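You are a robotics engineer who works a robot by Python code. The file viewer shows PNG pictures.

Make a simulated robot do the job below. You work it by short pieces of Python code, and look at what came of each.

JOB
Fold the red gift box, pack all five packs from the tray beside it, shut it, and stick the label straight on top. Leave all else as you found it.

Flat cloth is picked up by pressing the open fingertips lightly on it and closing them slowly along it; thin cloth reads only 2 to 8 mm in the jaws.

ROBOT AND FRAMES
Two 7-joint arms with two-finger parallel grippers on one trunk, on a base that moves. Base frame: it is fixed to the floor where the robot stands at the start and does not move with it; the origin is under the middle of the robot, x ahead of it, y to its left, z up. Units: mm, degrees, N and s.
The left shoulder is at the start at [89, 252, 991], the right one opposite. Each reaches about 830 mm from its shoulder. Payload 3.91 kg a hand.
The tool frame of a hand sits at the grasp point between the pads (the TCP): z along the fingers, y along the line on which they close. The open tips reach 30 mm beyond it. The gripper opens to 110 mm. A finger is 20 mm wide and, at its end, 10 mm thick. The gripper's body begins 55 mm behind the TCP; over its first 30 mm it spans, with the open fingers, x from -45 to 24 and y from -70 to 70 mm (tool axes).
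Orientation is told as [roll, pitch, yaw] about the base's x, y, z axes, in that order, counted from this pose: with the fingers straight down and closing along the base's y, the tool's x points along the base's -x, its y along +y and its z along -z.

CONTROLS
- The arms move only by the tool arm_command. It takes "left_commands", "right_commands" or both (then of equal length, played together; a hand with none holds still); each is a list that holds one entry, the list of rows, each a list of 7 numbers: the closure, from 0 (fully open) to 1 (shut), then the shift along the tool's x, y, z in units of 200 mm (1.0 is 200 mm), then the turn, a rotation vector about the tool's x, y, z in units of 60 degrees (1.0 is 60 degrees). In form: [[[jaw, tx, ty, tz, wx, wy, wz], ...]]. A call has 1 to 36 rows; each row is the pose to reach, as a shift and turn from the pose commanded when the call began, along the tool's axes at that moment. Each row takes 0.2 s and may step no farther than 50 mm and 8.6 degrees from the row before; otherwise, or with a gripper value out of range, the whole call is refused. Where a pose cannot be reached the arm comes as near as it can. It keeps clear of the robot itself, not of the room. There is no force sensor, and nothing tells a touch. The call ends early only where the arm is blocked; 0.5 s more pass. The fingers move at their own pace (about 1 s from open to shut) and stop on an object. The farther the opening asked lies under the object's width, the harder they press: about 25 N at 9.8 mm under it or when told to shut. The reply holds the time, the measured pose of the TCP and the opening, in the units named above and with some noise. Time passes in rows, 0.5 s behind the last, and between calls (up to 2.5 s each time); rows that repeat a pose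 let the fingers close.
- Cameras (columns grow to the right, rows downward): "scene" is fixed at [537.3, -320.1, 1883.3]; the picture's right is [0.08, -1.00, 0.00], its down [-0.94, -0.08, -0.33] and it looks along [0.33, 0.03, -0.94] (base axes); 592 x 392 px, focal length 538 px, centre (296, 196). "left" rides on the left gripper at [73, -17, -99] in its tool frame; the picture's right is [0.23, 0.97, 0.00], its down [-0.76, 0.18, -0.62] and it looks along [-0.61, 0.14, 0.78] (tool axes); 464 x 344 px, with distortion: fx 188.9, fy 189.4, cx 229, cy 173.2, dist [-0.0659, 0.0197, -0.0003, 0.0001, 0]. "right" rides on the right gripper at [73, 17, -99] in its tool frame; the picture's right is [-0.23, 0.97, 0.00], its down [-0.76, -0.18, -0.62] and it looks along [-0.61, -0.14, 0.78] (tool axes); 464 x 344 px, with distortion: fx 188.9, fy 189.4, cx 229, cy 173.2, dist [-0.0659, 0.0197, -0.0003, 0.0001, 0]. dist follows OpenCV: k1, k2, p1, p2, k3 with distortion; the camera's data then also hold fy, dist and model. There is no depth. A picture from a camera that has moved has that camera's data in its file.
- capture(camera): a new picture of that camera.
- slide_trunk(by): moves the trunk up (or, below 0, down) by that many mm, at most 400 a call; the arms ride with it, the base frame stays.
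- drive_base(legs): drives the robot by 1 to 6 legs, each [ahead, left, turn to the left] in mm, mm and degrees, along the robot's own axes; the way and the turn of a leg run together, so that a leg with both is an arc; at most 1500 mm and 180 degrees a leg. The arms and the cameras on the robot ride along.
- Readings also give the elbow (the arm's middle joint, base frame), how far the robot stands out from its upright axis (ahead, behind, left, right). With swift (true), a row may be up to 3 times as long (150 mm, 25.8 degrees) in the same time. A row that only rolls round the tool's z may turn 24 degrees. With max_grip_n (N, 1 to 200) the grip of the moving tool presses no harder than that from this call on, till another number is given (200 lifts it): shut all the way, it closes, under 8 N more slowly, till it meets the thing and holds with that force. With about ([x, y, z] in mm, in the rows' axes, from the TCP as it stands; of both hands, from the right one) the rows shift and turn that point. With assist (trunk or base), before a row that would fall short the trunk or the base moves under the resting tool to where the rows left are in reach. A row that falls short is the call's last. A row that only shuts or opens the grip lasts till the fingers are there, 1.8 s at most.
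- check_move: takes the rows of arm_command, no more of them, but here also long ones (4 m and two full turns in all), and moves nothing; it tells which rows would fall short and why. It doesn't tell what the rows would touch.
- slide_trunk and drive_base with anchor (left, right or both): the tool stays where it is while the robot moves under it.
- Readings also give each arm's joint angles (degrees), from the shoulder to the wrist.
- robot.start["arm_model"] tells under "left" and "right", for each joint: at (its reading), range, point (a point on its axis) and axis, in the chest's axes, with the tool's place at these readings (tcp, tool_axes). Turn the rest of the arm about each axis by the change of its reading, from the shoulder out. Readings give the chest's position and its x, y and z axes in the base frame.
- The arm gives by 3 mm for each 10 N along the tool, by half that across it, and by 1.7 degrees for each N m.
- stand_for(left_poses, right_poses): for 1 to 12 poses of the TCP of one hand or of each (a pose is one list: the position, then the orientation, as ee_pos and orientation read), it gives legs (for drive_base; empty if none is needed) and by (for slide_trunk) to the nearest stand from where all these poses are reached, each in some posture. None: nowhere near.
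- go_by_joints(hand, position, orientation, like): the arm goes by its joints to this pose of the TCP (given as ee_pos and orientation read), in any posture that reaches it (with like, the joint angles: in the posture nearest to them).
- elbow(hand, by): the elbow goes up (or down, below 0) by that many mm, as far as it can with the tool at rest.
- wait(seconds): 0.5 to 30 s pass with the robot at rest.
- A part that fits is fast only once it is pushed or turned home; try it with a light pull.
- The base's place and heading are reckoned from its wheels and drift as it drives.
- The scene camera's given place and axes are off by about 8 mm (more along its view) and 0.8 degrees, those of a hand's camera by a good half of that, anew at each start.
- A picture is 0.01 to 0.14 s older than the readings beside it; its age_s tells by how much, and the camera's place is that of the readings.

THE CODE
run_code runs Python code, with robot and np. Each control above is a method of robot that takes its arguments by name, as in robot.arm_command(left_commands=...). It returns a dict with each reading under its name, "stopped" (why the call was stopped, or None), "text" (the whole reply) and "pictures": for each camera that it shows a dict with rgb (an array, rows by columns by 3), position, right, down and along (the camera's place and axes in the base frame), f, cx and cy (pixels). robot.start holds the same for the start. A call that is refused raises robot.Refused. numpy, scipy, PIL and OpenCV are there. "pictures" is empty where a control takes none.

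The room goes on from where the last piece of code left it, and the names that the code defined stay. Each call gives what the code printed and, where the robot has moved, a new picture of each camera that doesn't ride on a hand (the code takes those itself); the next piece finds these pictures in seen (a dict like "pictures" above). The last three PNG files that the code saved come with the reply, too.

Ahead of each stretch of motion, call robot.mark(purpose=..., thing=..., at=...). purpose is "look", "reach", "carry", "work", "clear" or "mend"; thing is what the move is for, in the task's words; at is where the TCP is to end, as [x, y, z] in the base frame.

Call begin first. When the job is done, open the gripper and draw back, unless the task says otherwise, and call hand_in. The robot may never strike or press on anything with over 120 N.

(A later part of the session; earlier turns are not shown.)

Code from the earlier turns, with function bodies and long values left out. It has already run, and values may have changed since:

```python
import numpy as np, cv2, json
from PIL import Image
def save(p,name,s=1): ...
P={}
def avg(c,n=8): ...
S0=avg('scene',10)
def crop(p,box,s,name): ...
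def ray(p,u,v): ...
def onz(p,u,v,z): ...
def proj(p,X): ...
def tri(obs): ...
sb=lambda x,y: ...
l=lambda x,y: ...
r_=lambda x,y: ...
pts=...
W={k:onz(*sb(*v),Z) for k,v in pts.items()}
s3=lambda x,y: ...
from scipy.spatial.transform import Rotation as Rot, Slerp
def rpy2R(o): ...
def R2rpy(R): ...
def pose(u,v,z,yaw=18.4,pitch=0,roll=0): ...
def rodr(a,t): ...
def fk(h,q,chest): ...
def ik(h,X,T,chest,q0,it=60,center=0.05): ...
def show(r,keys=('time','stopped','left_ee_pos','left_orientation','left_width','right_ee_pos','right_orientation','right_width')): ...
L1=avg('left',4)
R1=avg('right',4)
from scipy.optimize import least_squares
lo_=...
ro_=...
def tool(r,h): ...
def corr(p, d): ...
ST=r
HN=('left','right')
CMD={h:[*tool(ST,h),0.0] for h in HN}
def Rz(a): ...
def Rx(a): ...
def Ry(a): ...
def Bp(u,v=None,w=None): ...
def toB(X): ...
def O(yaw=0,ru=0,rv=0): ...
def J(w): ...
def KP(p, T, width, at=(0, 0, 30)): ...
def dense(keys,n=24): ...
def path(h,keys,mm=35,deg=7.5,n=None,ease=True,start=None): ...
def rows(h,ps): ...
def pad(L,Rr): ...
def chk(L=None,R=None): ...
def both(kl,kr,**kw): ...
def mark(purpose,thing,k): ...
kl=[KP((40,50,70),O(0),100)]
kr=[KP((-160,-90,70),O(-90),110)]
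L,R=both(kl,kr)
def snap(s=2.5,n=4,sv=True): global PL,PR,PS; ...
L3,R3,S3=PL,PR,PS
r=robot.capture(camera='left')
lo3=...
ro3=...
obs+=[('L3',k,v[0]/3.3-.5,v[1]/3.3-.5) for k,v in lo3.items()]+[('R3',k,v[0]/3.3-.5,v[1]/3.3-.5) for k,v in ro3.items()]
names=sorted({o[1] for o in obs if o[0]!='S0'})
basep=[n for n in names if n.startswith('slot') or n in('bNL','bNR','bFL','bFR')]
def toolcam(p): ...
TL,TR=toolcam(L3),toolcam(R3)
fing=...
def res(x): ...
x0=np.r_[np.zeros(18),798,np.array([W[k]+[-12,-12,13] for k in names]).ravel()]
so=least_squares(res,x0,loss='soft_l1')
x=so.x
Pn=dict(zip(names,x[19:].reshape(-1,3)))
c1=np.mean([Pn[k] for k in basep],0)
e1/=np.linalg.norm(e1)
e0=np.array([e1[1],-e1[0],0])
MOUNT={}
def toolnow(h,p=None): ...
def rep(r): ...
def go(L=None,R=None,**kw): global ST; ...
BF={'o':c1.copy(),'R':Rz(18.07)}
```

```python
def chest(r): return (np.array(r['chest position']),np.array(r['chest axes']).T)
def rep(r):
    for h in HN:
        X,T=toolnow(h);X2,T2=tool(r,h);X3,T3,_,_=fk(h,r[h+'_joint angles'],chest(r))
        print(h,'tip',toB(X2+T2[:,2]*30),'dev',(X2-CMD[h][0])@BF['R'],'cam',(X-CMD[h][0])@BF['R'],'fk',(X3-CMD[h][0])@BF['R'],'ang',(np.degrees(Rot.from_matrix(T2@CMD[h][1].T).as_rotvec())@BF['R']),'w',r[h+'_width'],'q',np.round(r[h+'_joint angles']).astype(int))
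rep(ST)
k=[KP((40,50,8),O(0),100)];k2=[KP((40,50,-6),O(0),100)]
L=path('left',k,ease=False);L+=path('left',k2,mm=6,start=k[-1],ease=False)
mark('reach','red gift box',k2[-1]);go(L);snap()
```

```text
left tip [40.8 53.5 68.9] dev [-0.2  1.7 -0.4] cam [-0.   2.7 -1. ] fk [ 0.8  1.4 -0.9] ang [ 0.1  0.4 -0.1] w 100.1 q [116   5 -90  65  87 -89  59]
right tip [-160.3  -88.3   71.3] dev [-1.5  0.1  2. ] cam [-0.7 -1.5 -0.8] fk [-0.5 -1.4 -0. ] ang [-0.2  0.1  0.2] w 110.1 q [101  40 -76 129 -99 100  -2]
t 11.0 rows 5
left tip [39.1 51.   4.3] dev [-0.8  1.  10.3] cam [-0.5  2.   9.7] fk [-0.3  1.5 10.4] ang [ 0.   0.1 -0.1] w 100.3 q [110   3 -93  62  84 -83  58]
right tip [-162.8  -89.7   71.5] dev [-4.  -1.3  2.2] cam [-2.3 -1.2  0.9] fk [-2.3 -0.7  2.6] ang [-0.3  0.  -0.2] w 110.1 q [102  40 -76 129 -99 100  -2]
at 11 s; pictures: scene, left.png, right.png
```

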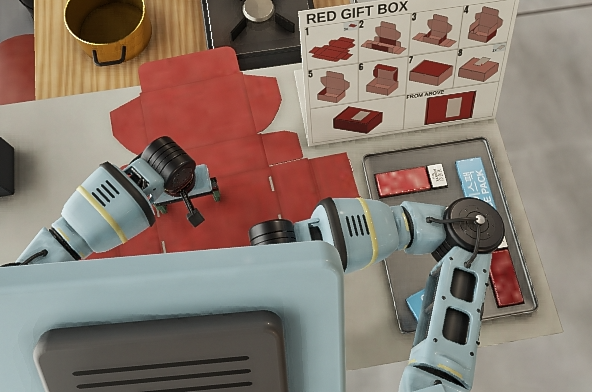

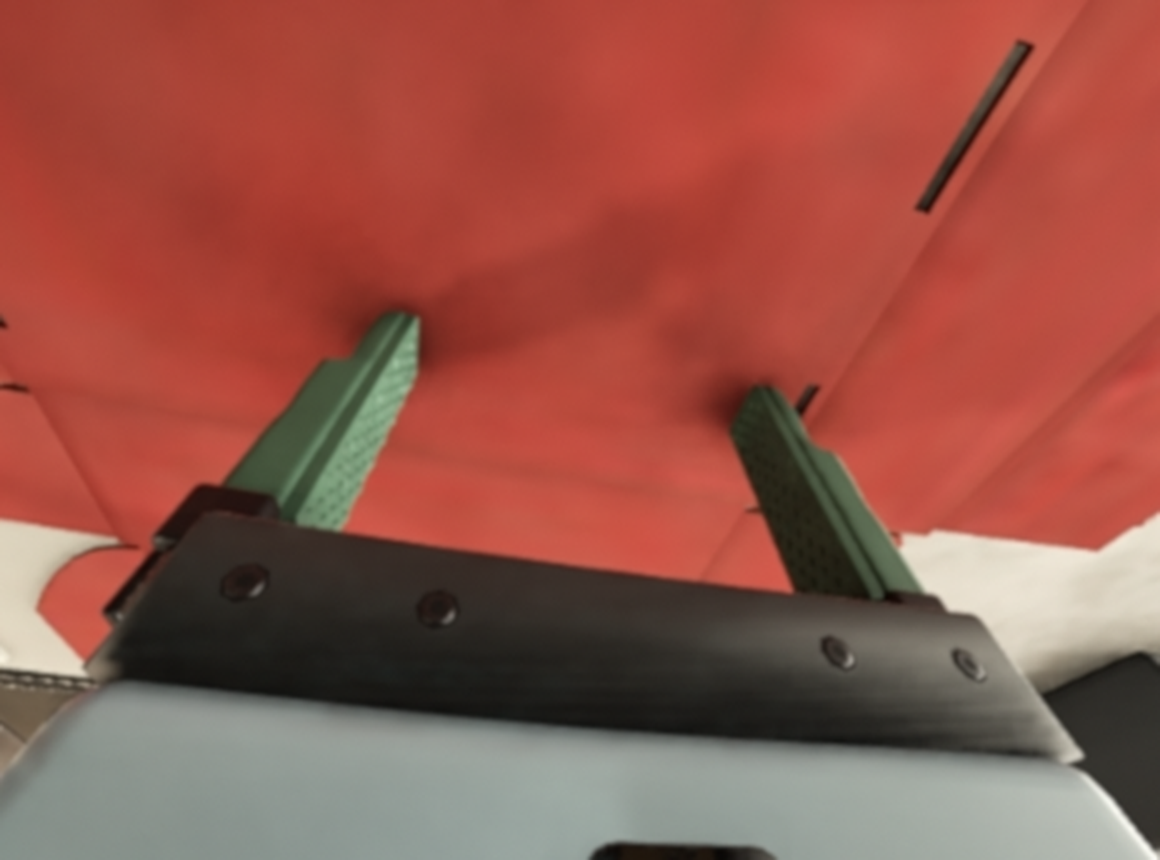

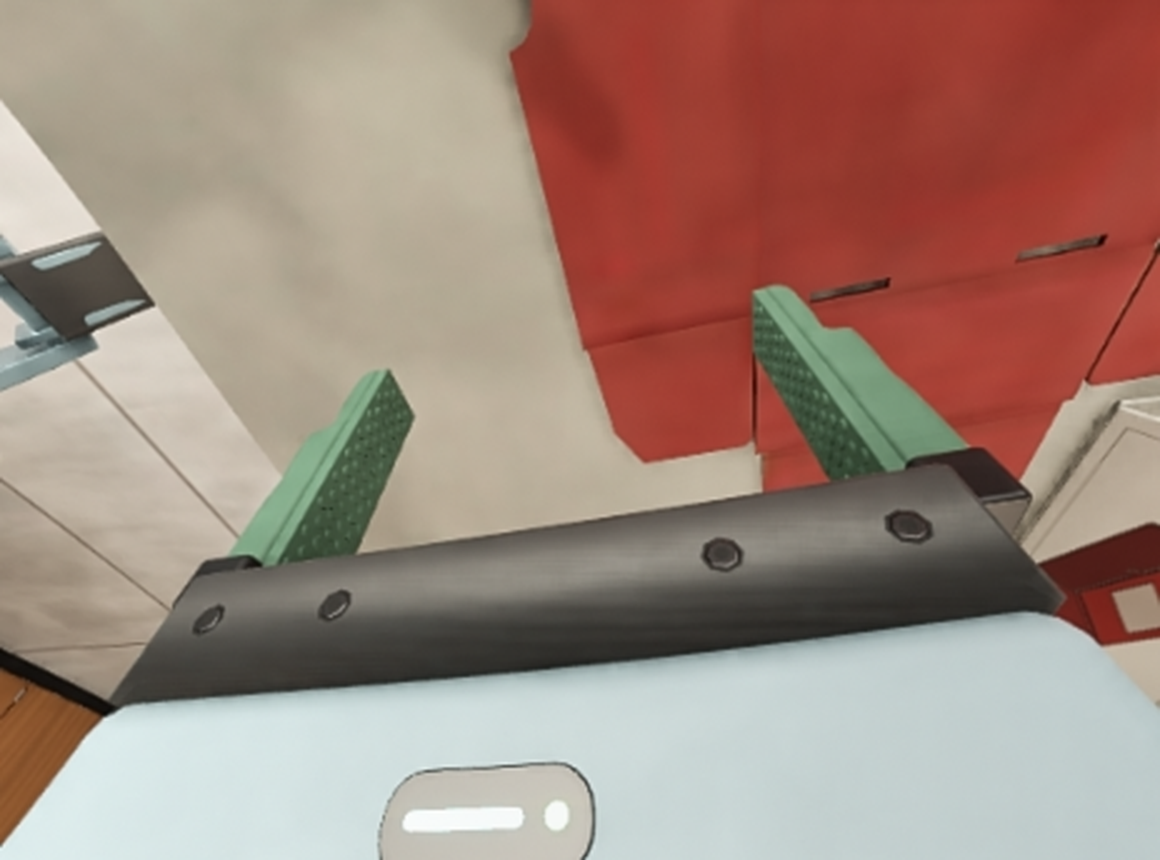

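```python
BF['o'][2]=803.2
k=[KP((40,50,-3.5),O(0),100)];k2=[KP((-60,100,-3.5),O(0),100)]
L=path('left',k,n=1);L+=path('left',k2,mm=18,start=k[-1])
mark('work','red gift box',k2[-1]);go(L);snap()
```

```text
t 13.3 rows 9
left tip [-59.1 100.   -0.2] dev [0.8 0.1 3.3] cam [ 0.3 -1.2  2.1] fk [-0.2 -1.3  2.8] ang [-0.1 -0.1 -0.2] w 100.3 q [109  20 -94  97  80 -84  77]
right tip [-160.5  -89.3   65.2] dev [-1.7 -0.9  0.2] cam [-1.  -1.9 -0.7] fk [-1.  -1.8  1.4] ang [-0.3  0.1 -0.2] w 110.1 q [101  40 -77 129 -99 100  -2]
at 13 s; pictures: scene, left.png, right.png
```

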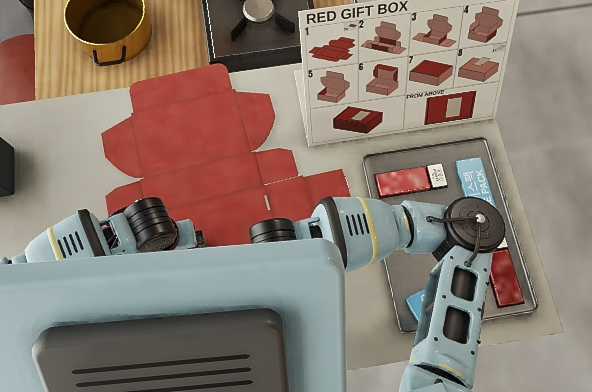

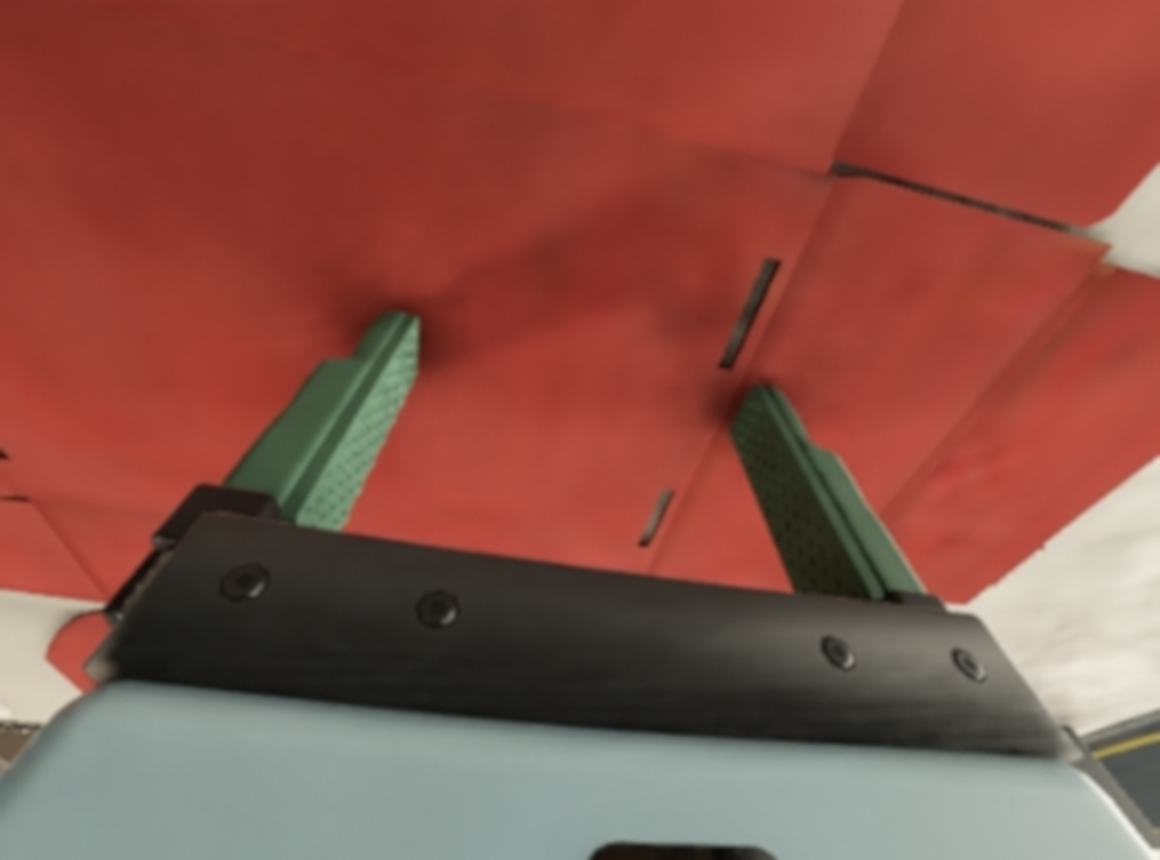

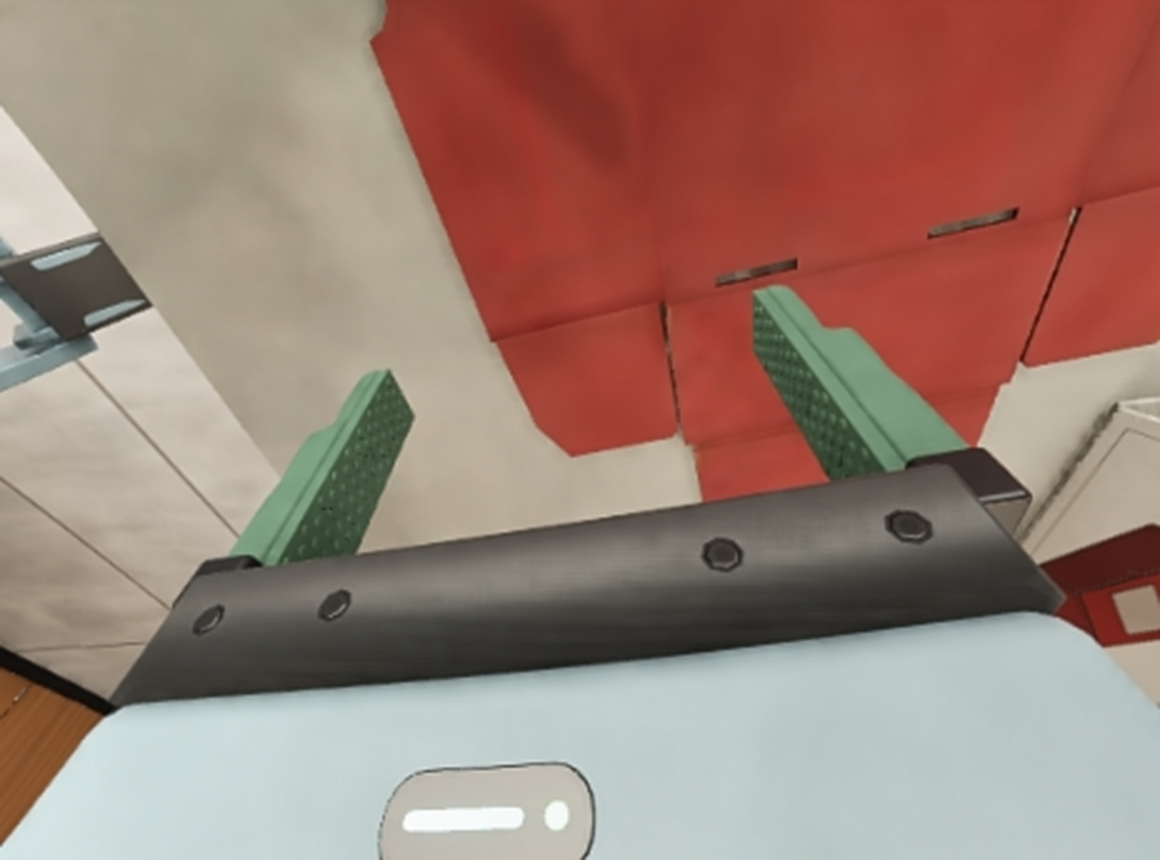

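```python
TL=dict(L3,position=MOUNT['left'][0],right=MOUNT['left'][1][:,0],down=MOUNT['left'][1][:,1],along=MOUNT['left'][1][:,2])
TR=dict(R3,position=MOUNT['right'][0],right=MOUNT['right'][1][:,0],down=MOUNT['right'][1][:,1],along=MOUNT['right'][1][:,2])
def shift(p,d): q=dict(p);q['position']=p['position']+d;return q
def res(x):
    sh=x[19:31].reshape(4,3)
    cams={'S0':corr(S0,x[0:6]),'L1':shift(corr(L1,x[6:12]),sh[0]),'R1':shift(corr(R1,x[12:18]),sh[1]),'L3':shift(corr(L3,x[6:12]),sh[2]),'R3':shift(corr(R3,x[12:18]),sh[3])};z0=x[18];Pn=dict(zip(names,x[31:].reshape(-1,3)))
    e=[]
    for cn,k,u,v in obs:
        if k in Pn: e+=list((proj(cams[cn],Pn[k])[0]-(u,v))/.5)
    e+=list(x[0:3]/10)+list(x[3:6]/.7)+list(x[6:9]/3.5)+list(x[9:12]/.4)+list(x[12:15]/3.5)+list(x[15:18]/.4)+list(x[19:31]/.8)+[(z0-803.2)/.3]
    e+=[(Pn[k][2]-z0)/(.3 if k in basep else 1.) for k in names]
    tc={'l':corr(TL,x[6:12]),'r':corr(TR,x[12:18])}
    for cn,X,uv in fing: e+=list((proj(tc[cn],X)[0]-(np.array(uv)/3.3-.5))/.7)
    return np.array(e)
x0=np.r_[np.zeros(18),803,np.zeros(12),np.array([Pn[k] for k in names]).ravel()]
so=least_squares(res,x0,loss='soft_l1');x=so.x
with np.printoptions(precision=2): print(x[:18].reshape(3,6),x[18],x[19:31],np.sqrt(np.mean(so.fun**2)),so.fun[-16:]*.7)
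Pn=dict(zip(names,x[31:].reshape(-1,3)))
c1=np.mean([Pn[k] for k in basep],0);e1=sum(Pn[k] for k in basep if 'L' in k)-sum(Pn[k] for k in basep if 'R' in k);e1[2]=0;e1/=np.linalg.norm(e1);e0=np.array([e1[1],-e1[0],0])
print(c1,np.degrees(np.arctan2(e0[1],e0[0])))
CAL={'scene':x[0:6].copy(),'left':x[6:12].copy(),'right':x[12:18].copy()}
Sc=corr(S0,CAL['scene'])
for k,v in pts.items():
    X=onz(Sc,*sb(*v)[1:],803.2);print(k,np.array([(X-c1)@e0,(X-c1)@e1]),np.array([(Pn[k]-c1)@e0,(Pn[k]-c1)@e1,Pn[k][2]-x[18]]) if k in Pn else '')
```

```text
[[-2.24  3.22 22.85 -0.47  0.5   0.24]
 [-4.47 -4.57  5.71  0.29  0.03  0.24]
 [ 1.65  0.51  3.62 -0.27  0.11 -0.22]] 802.8949897330272 [ 0.36  0.05 -0.05 -0.07  2.19  0.68 -1.13 -0.97  0.85  0.45 -0.21  0.7 ] 0.7606131114564852 [ 1.61 -0.92  0.39  1.88 -0.46 -0.65 -1.29  0.59  0.42 -0.79  0.28  0.77 -1.03 -0.65 -0.98  0.09]
[ 849.2 -142.4  802.9] 18.05891244404457
bNL [-80.9 122.3] [-81.3 123.8  -0. ]
bNR [ -81.  -124.1] [ -81.8 -124.6   -0.1]
bFR [  79.7 -123.8] [  81.7 -123.7   -0.2]
bFL [ 79.6 124.9] [ 82.1 124.7   0. ]
fwL [-159.6  124.8] [-159.7  123.8    0.1]
fwR [-159.3 -123. ] [-159.8 -124.2   -0.3]
notch [-150.5   -1.7] [-149.4    0.3   -0.8]
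bwL [161.3 122.6] 
bwR [ 159.7 -122.9] 
lidFL [317.5 115.2] 
lidFR [ 318.1 -116.6] 
tuckL [387.2 109.4] 
tuckR [ 388.2 -112.1] 
swL_N [-80.6 207.5] [-82.3 206.7  -0.3]
swL_F [ 81.5 206.7] [ 80.9 206.9   0.4]
iwL_N [-75.1 291.4] [-74.8 291.6   0. ]
iwL_F [ 74.8 291.3] [ 74.7 291.6  -0.1]
swR_N [ -81.9 -206.5] [ -81.6 -207.     0.1]
swR_F [  80.4 -207.4] [  80.9 -207.     0.3]
iwR_N [ -75.  -291.8] [ -75.1 -291.1   -0.2]
iwR_F [  75.  -291.2] [  74.7 -291.3   -0.2]
earNL_a [-85.8 199.4] 
earNL_b [-143.1  199.3] [-143.   199.6   -0. ]
earNL_c [-155.2  174.7] [-154.9  175.3   -0. ]
earNR_a [ -87.  -199.6] 
earNR_b [-142.2 -199.8] [-142.5 -199.5    0.1]
earNR_c [-155.6 -177. ] [-154.7 -175.5    0.3]
earFL_a [ 86.1 199.2] 
earFL_b [142.1 200.2] [142.3 200.    0. ]
earFR_a [  84.7 -198.7] 
earFR_b [ 142.1 -200.1] [ 142.4 -200.2    0.4]
wingL_a [286.8 187.1] [288.1 186.5  -0. ]
wingL_b [231.8 187. ] [230.8 187.    0.1]
wingR_a [ 288.2 -187.2] 
wingR_b [ 230.1 -186.3] [ 229.7 -186.4   -0.3]
slotLN0 [-59.7 120.2] [-59.5 119.8  -0. ]
slotLN1 [-26.4 120.2] [-26.6 120.5   0. ]
slotLF0 [ 26.  120.4] [ 26.1 120.1   0. ]
slotLF1 [ 59.5 120.1] [ 59.1 120.4   0.1]
slotRN0 [ -60.3 -119.3] [ -59.4 -119.9    0. ]
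slotRN1 [ -26.6 -120.7] [ -26.1 -120.5    0. ]
slotRF0 [  25.9 -119.6] [  26.2 -120.3    0. ]
slotRF1 [  59.9 -120.3] [  59.4 -120.4   -0.1]
at 13 s; pictures: none, as the robot has not moved
```

```python
hu,hv,HW=81.5,124.3,78.5
PAN={'base':(None,None,None,[(-hu,-hv),(hu,-hv),(hu,hv),(-hu,hv)]),
'front':('base',(-hu,0),(0,1),[(-hu,-hv),(-160,-hv),(-160,-11),(-150,0),(-160,11),(-160,hv),(-hu,hv)]),
'back':('base',(hu,0),(0,-1),[(hu,-hv),(161,-hv),(161,hv),(hu,hv)]),
'lid':('back',(161,0),(0,-1),[(161,-116),(319,-116),(319,116),(161,116)]),
'tuck':('lid',(319,0),(0,-1),[(319,-112),(377,-112),(389,-100),(389,100),(377,112),(319,112)])}
for n,s in(('L',1),('R',-1)):
    PAN['eN'+n]=('front',(0,s*hv),(s,0),[(-86,s*hv),(-86,s*199.6),(-143,s*199.6),(-155,s*175.5),(-158,s*hv)])
    PAN['eF'+n]=('back',(0,s*hv),(s,0),[(86,s*hv),(86,s*199.6),(142.5,s*199.6),(155,s*175.5),(158,s*hv)])
    PAN['sw'+n]=('base',(0,s*hv),(s,0),[(-hu,s*hv),(-hu,s*205),(hu,s*205),(hu,s*hv)])
    PAN['st'+n]=('sw'+n,(0,s*205),(s,0),[(-75,s*205),(-75,s*212),(75,s*212),(75,s*205)])
    PAN['iw'+n]=('st'+n,(0,s*212),(s,0),[(-75,s*212),(-75,s*291.4),(75,s*291.4),(75,s*212)])
    PAN['w'+n]=('lid',(0,s*116),(s,0),[(163,s*116),(170,s*138),(192,s*164),(230.5,s*186.7),(288,s*186.7),(315,s*116)])
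ANG={k:0. for k in PAN}
def ptf(k,A):
    par,p,a,_=PAN[k]
    if par is None: return np.eye(3),np.zeros(3)
    R,t=ptf(par,A);p=np.array([*p,0.]);Ri=rodr(np.array([*a,0.]),np.radians(A[k]));return R@Ri,t+R@(p-Ri@p)
def pp(k,uv,A=None,n=0):
    R,t=ptf(k,A or ANG);return R@np.array([uv[0],uv[1],n])+t
SLOT=[[(s0*26.3,s1*120.2),(s0*59.4,s1*120.2)] for s0 in(1,-1) for s1 in(1,-1)]
def snap(n=4):
    global PL,PR,PS
    PL=corr(avg('left',n),CAL['left']);PR=corr(avg('right',n),CAL['right']);PS=corr(avg('scene',n),CAL['scene'])
def ov(p,name,s=3,box=None,draw=True,extra=()):
    H,Wd=p['rgb'].shape[:2];box=box or (0,0,Wd,H)
    im=np.array(Image.fromarray(p['rgb']).crop(box).resize((int((box[2]-box[0])*s),int((box[3]-box[1])*s)),Image.BICUBIC))
    def line(a,b,col):
        X=np.array([Bp(a+(b-a)*t) for t in np.linspace(0,1,12)]);d=X-p['position'];ok=(d@p['along'])>.45*np.linalg.norm(d,axis=1)
        q=(proj(p,X)+.5-box[:2])*s
        for i in range(11):
            if ok[i] and ok[i+1]: cv2.line(im,tuple(np.round(q[i]*16).astype(int).tolist()),tuple(np.round(q[i+1]*16).astype(int).tolist()),col,1,cv2.LINE_AA,4)
    if draw:
        for k,v in PAN.items():
            q=[pp(k,a) for a in v[3]]
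            for a,b in zip(q,q[1:]+q[:1]): line(a,b,(0,255,255))
        for a,b in SLOT: line(pp('base',a),pp('base',b),(255,255,0))
    for a,b in extra: line(np.array(a,float),np.array(b,float),(0,255,0))
    Image.fromarray(im).save(name)
def px(p,x,y,s,box=(0,0)): return (p,box[0]+x/s-.5,box[1]+y/s-.5)
def fit(ob,free=(),pose=True):
    o0=BF['o'].copy();y0=np.degrees(np.arctan2(BF['R'][1,0],BF['R'][0,0]))
    def res(x):
        A=dict(ANG);A.update(zip(free,x[3:]));R=Rz(y0+x[2]);o=o0+[x[0],x[1],0]
        e=[proj(q[0],o+R@pp(k,uv,A))[0]-q[1:] for k,uv,q in ob]
        return np.r_[np.ravel(e),x[:3]*(.002 if pose else 100),(x[3:]-[ANG[k] for k in free])*.002]
    so=least_squares(res,np.r_[0,0,0,[ANG[k] for k in free]],loss='soft_l1');x=so.x
    d=np.array([x[0],x[1],0])@BF['R']
    BF['o']=o0+[x[0],x[1],0];BF['R']=Rz(y0+x[2]);ANG.update(zip(free,x[3:]))
    print('moved',d,'turn',round(x[2],2),'o',BF['o'],'yaw',round(y0+x[2],2),{k:round(ANG[k],1) for k in free},'res',so.fun[:2*len(ob)])
snap()
fit([('base',(-59.4,120.2),px(PL,772,260,2.5)),('base',(-26.3,120.2),px(PL,725,367,2.5)),('base',(26.3,120.2),px(PL,668,491,2.5)),('base',(59.4,120.2),px(PL,645,545,2.5)),
('base',(-59.4,-120.2),px(PR,717,279,2.5)),('base',(-26.3,-120.2),px(PR,797,263,2.5)),('base',(26.3,-120.2),px(PR,929,231,2.5)),('base',(59.4,-120.2),px(PR,1017,214,2.5)),('front',(-160,-hv),px(PR,491,342,2.5)),('eNR',(-143,-199.6),px(PR,570,457,2.5))])
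ov(PL,'left.png');ov(PR,'right.png');ov(PS,'scene.png',4,(50,30,400,300))
```

```text
moved [-44.1  17.6   0. ] turn 1.36 o [ 803.6 -139.1  803.2] yaw 19.43 {} res [ 1.3 -0.7  0.2  0.6  0.2  0.6 -1.2  1.7 -0.7  1.  -0.2 -0.   0.4  0.7  0.7 -0.6 -0.1  0.7 -0.1  0.2]
at 13 s; pictures: left.png, right.png, scene.png
```

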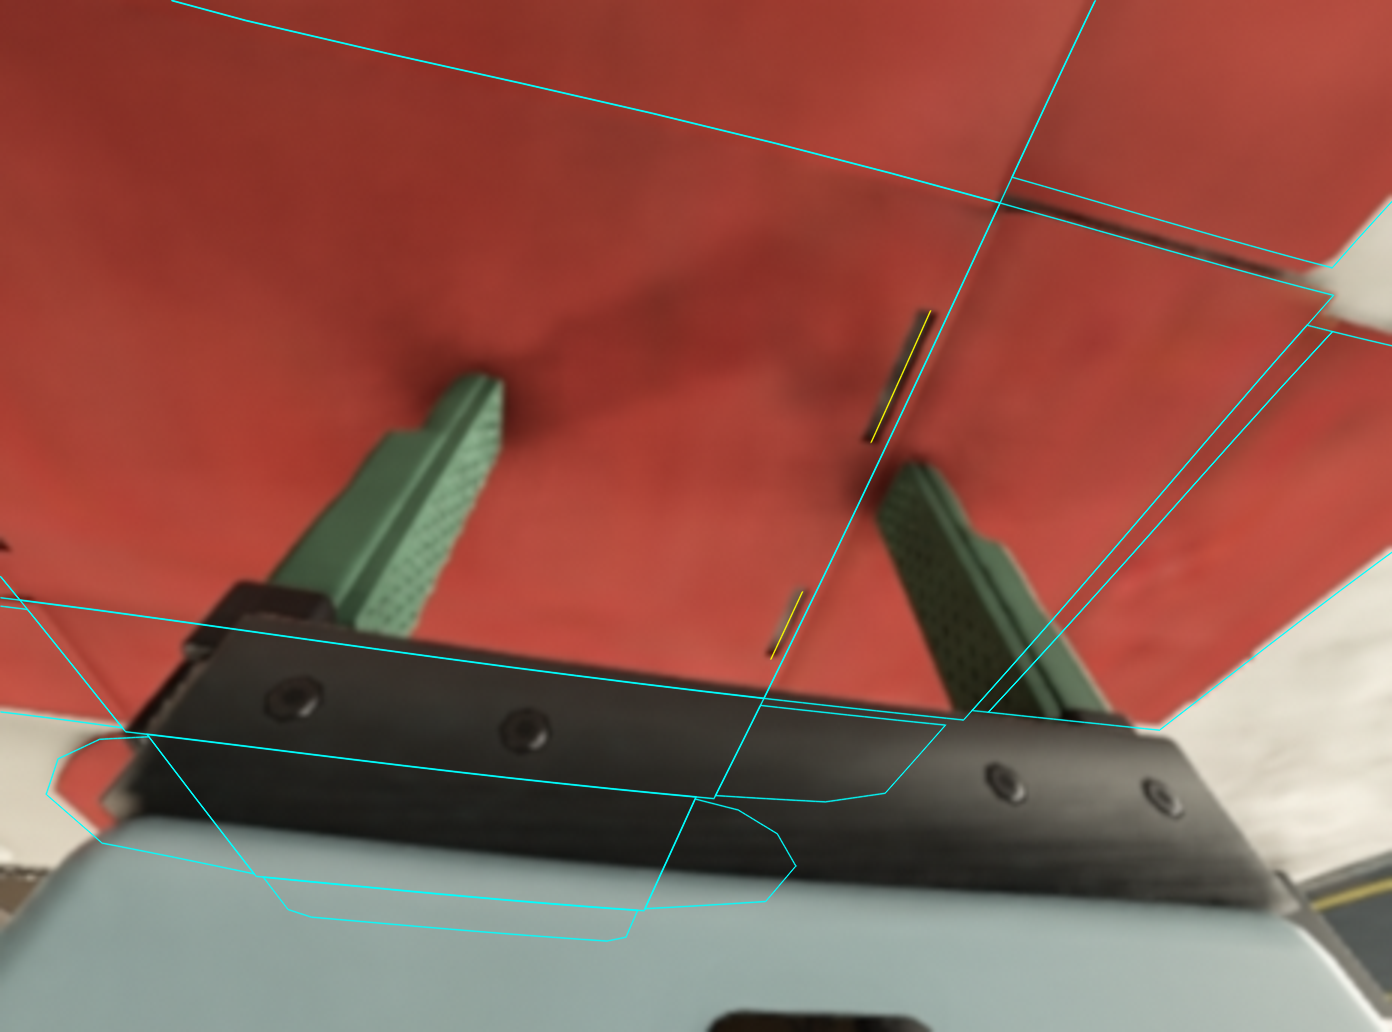

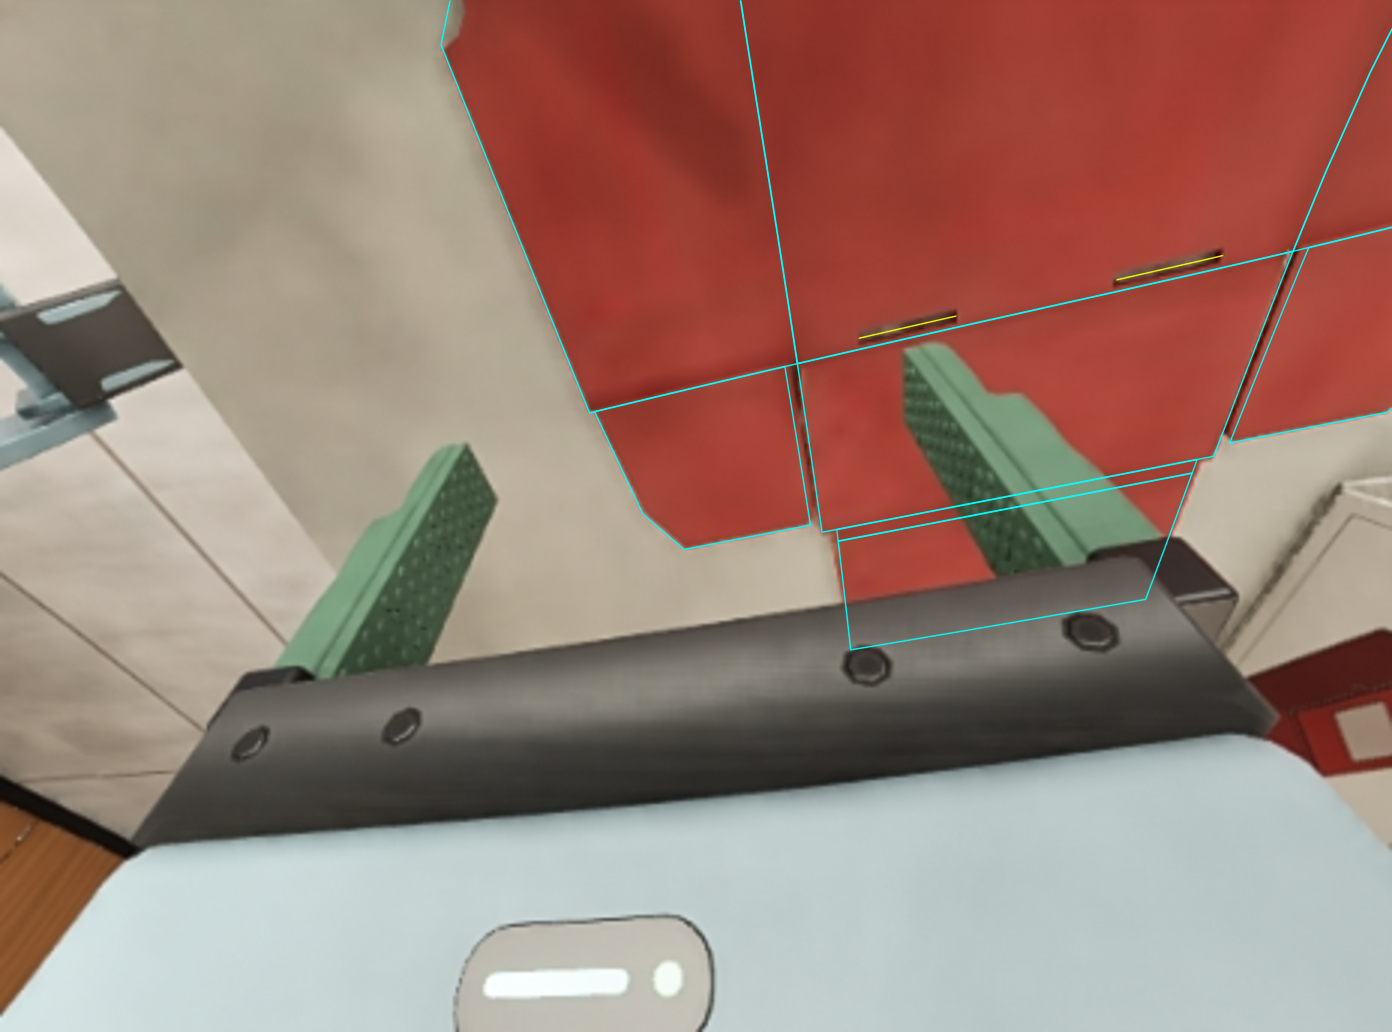

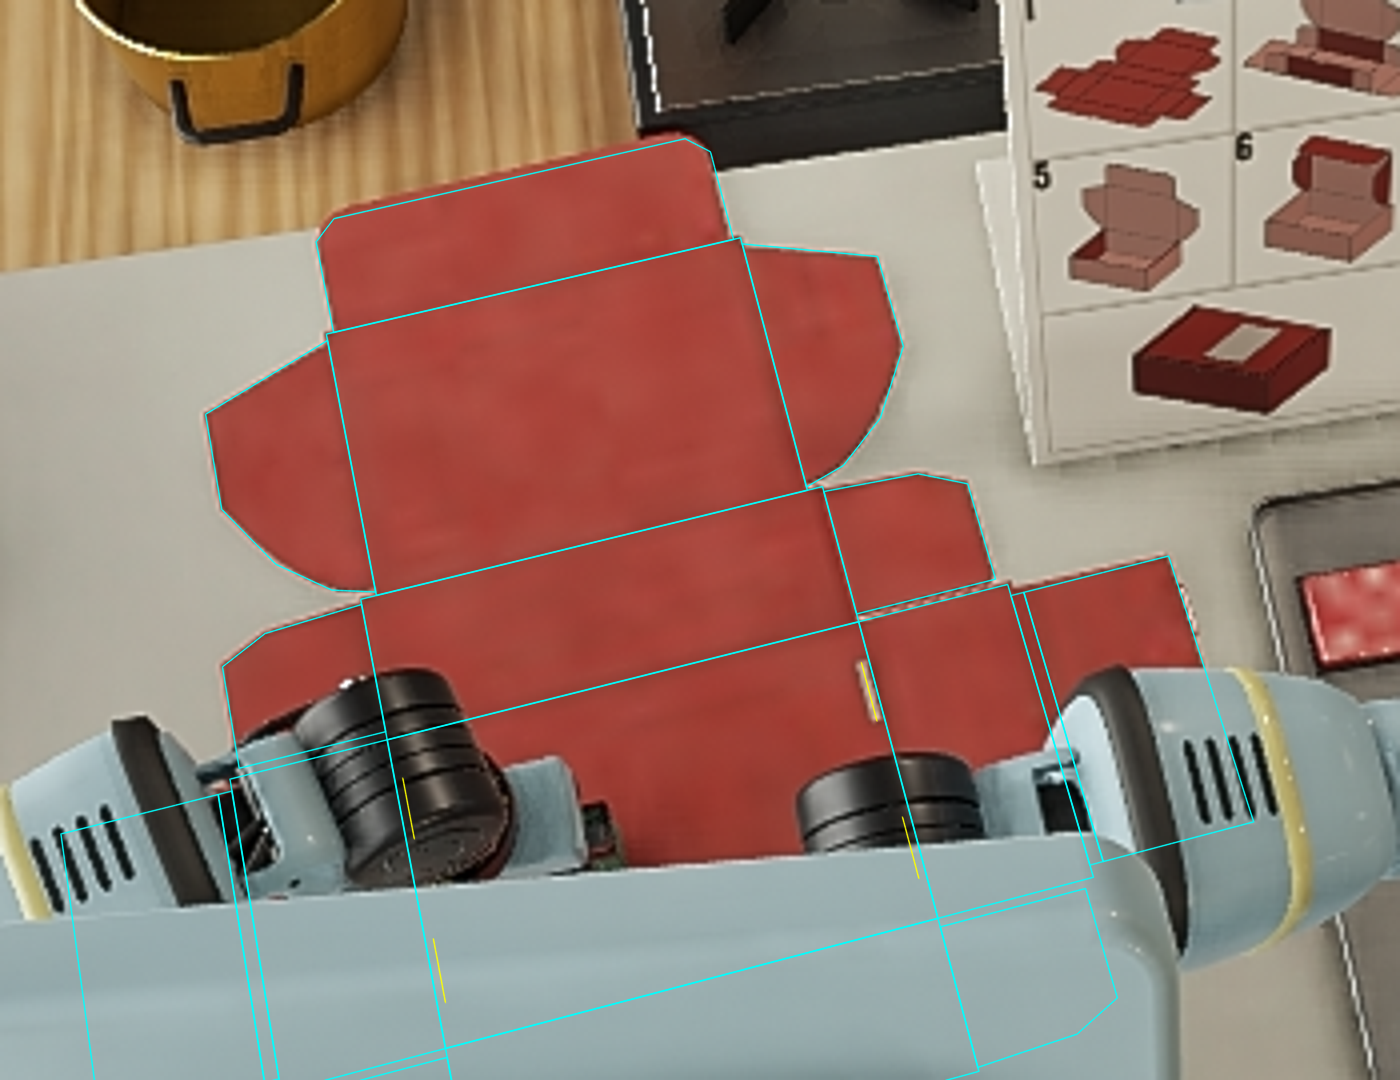

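```python
def cur(h,at=(0,0,30)): return toB(CMD[h][0]+CMD[h][1]@np.array(at,float))
def moved(h,d,width=None):
    return [CMD[h][0]+BF['R']@np.array(d,float),CMD[h][1],CMD[h][2] if width is None else J(width)]
print(cur('left'))
AT=(0,-55,30)
k=[KP((-167,-95,8),O(-90,0,-2),110,AT)];k2=[KP((-166,-95,-4),O(-90,0,-2),110,AT)]
R=path('right',k,ease=False,mm=25);R+=path('right',k2,mm=6,start=k[-1],ease=False)
L=path('left',[moved('left',(0,0,-2))],n=len(R))
mark('reach','front wall of the box',k2[-1]);go(L,R);snap()
X,T=tool(ST,'right');print(toB(X+T@AT))
ov(PR,'right.png',6,(100,80,340,260))
```

```text
[-13.9  82.7  -3.5]
t 15.0 rows 6
left tip [-14.6  82.1  -0.4] dev [-0.7 -0.5  5.1] cam [-0.4 -0.6  4.6] fk [-0.2  0.   4.9] ang [-0.2  0.  -0.2] w 100.1 q [109  20 -94  97  80 -84  77]
right tip [-112.5  -96.4   -0.9] dev [-1.5 -1.4  1.2] cam [-0.4 -1.3 -0.2] fk [-1.4 -1.3  0.9] ang [0.  0.  0.2] w 110.1 q [  94   39  -82  126 -112   94   -6]
[-167.5  -96.6   -2.8]
at 15 s; pictures: scene, right.png
```

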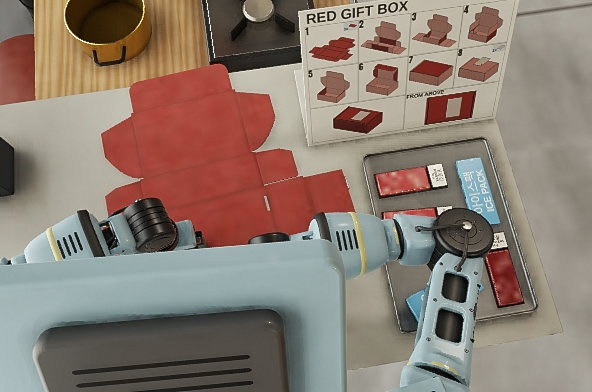

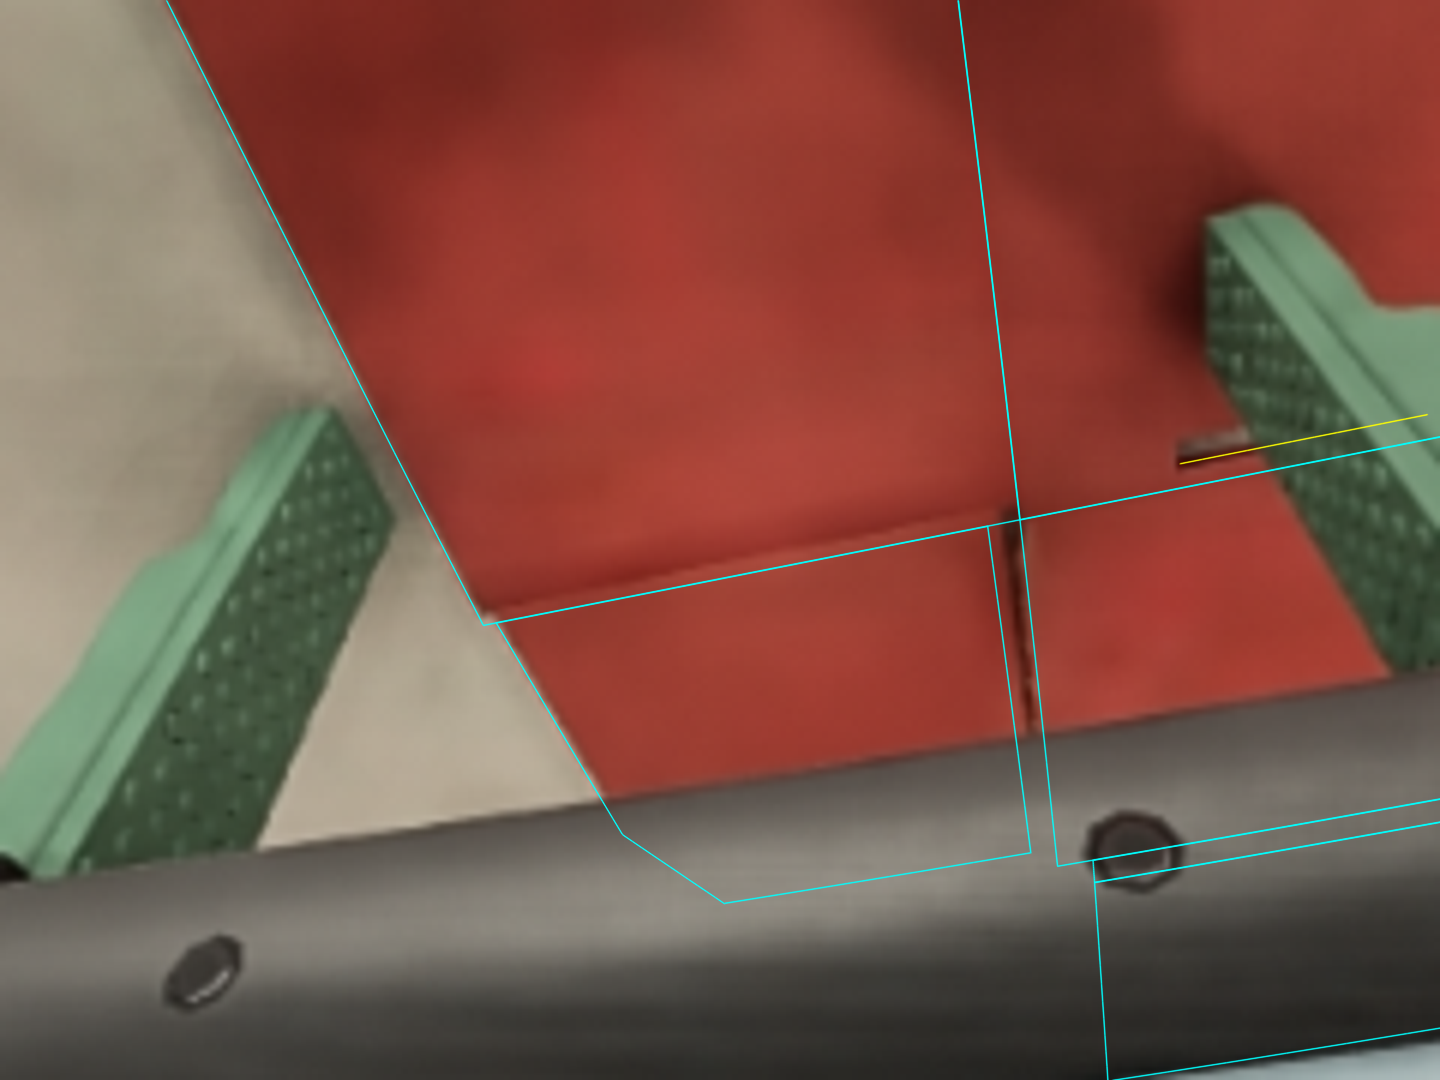

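```python
CMD['right'][0]=CMD['right'][0]+BF['R']@np.array([-1.0,-1.3,0.4])
T=O(-90,0,-2)
def arc(phi,r,v,u0=-81.5,w0=-1.5): return (u0-r*np.cos(np.radians(phi)),v,w0+r*np.sin(np.radians(phi)))
R=[KP((-164,-96,-4.8),T,110,AT),KP((-160,-96,-4.5),T,110,AT),KP((-157,-96,-4),T,110,AT)]
R+=[KP(arc(a,75.5,-96),T,110,AT) for a in(2,8,16,24,32,40)]
mark('work','front wall of the box',R[-1]);go(None,R);snap()
ov(PR,'right.png',3);ov(PL,'left.png',3)
```

```text
t 17.2 rows 9
left tip [-13.6  84.1  -1.2] dev [0.3 1.4 4.3] cam [1.2 1.7 3.8] fk [0.5 1.3 5.3] ang [-0.1 -0.1  0.3] w 99.9 q [109  20 -94  97  80 -84  77]
right tip [-83.2 -95.3  50.1] dev [1.2 0.7 1.2] cam [ 1.7  0.6 -1.2] fk [1.4 0.  1.6] ang [0.1 0.  0.1] w 110.1 q [ 100   37  -78  122 -104   98   -8]
at 17 s; pictures: scene, right.png, left.png
```

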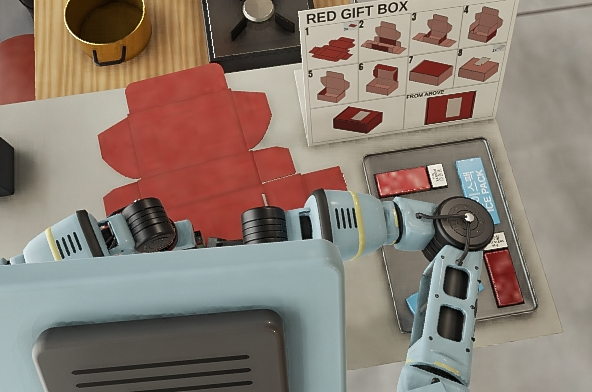

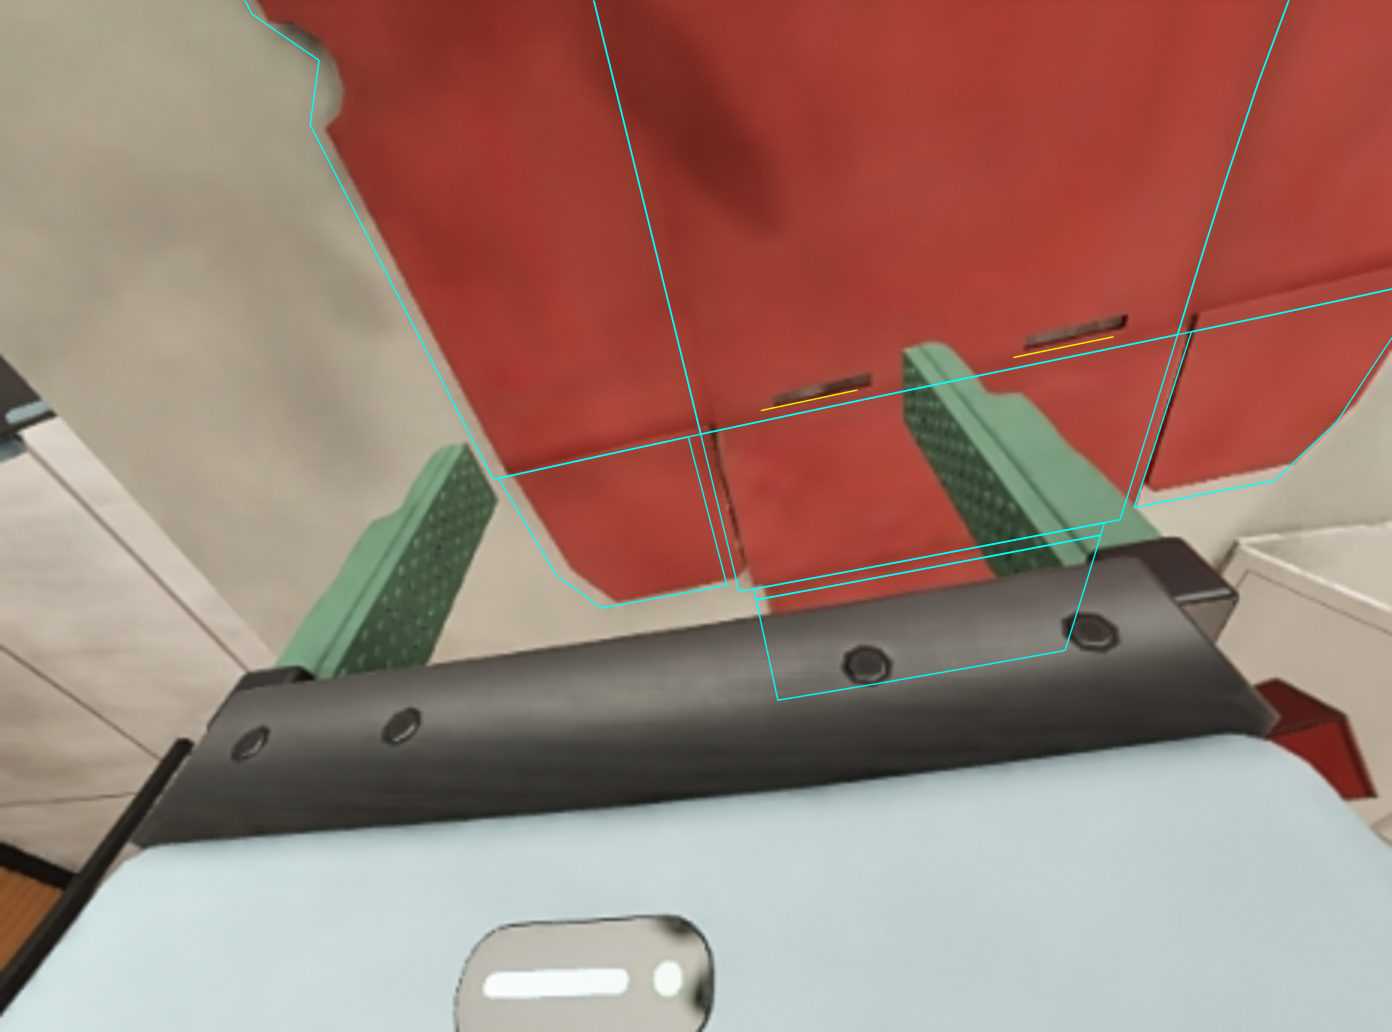

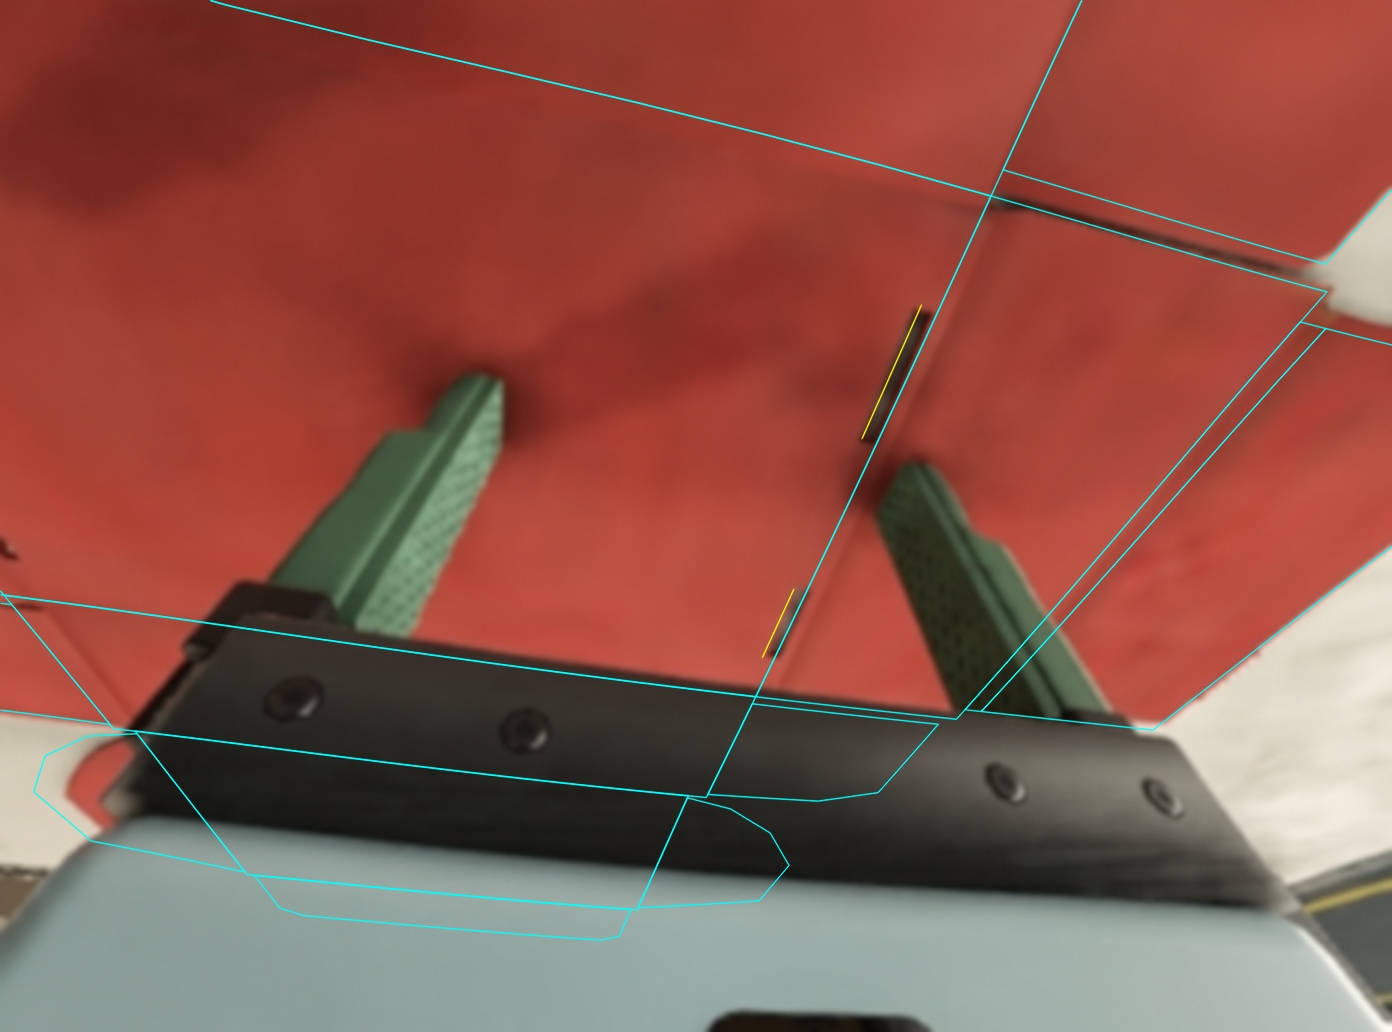

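```python
fit([('base',(-59.4,120.2),px(PL,926,311,3)),('base',(-26.3,120.2),px(PL,869,440,3)),('base',(26.3,120.2),px(PL,802,591,3)),('base',(59.4,120.2),px(PL,773,656,3)),
('base',(-59.4,-120.2),px(PR,774,401,3)),('base',(-26.3,-120.2),px(PR,871,379,3)),('base',(26.3,-120.2),px(PR,1026,342,3)),('base',(59.4,-120.2),px(PR,1127,320,3)),('front',(-160,-hv),px(PR,507,472,3)),('front',(-160,-11),px(PR,325,130,3)),('eNR',(-143,-199.6),px(PR,617,602,3)),('eFR',(86,-199.6),px(PR,1150,491,3))],free=['front'])
ov(PR,'right.png',6,(90,60,400,230),draw=False)
```

```text
moved [2.5 2.7 0. ] turn 1.11 o [ 805.1 -135.7  803.2] yaw 20.54 {'front': np.float64(-2.0)} res [ 0.4 -1.4  0.2  0.2  0.4 -0.2 -0.1  0.9 -0.1  0.7 -0.1  0.5  0.9  0.9  1.2  0.6  0.1  0.3  0.  -2.6 -0.7 -0.1  0.7  1.5]
at 17 s; pictures: right.png
```

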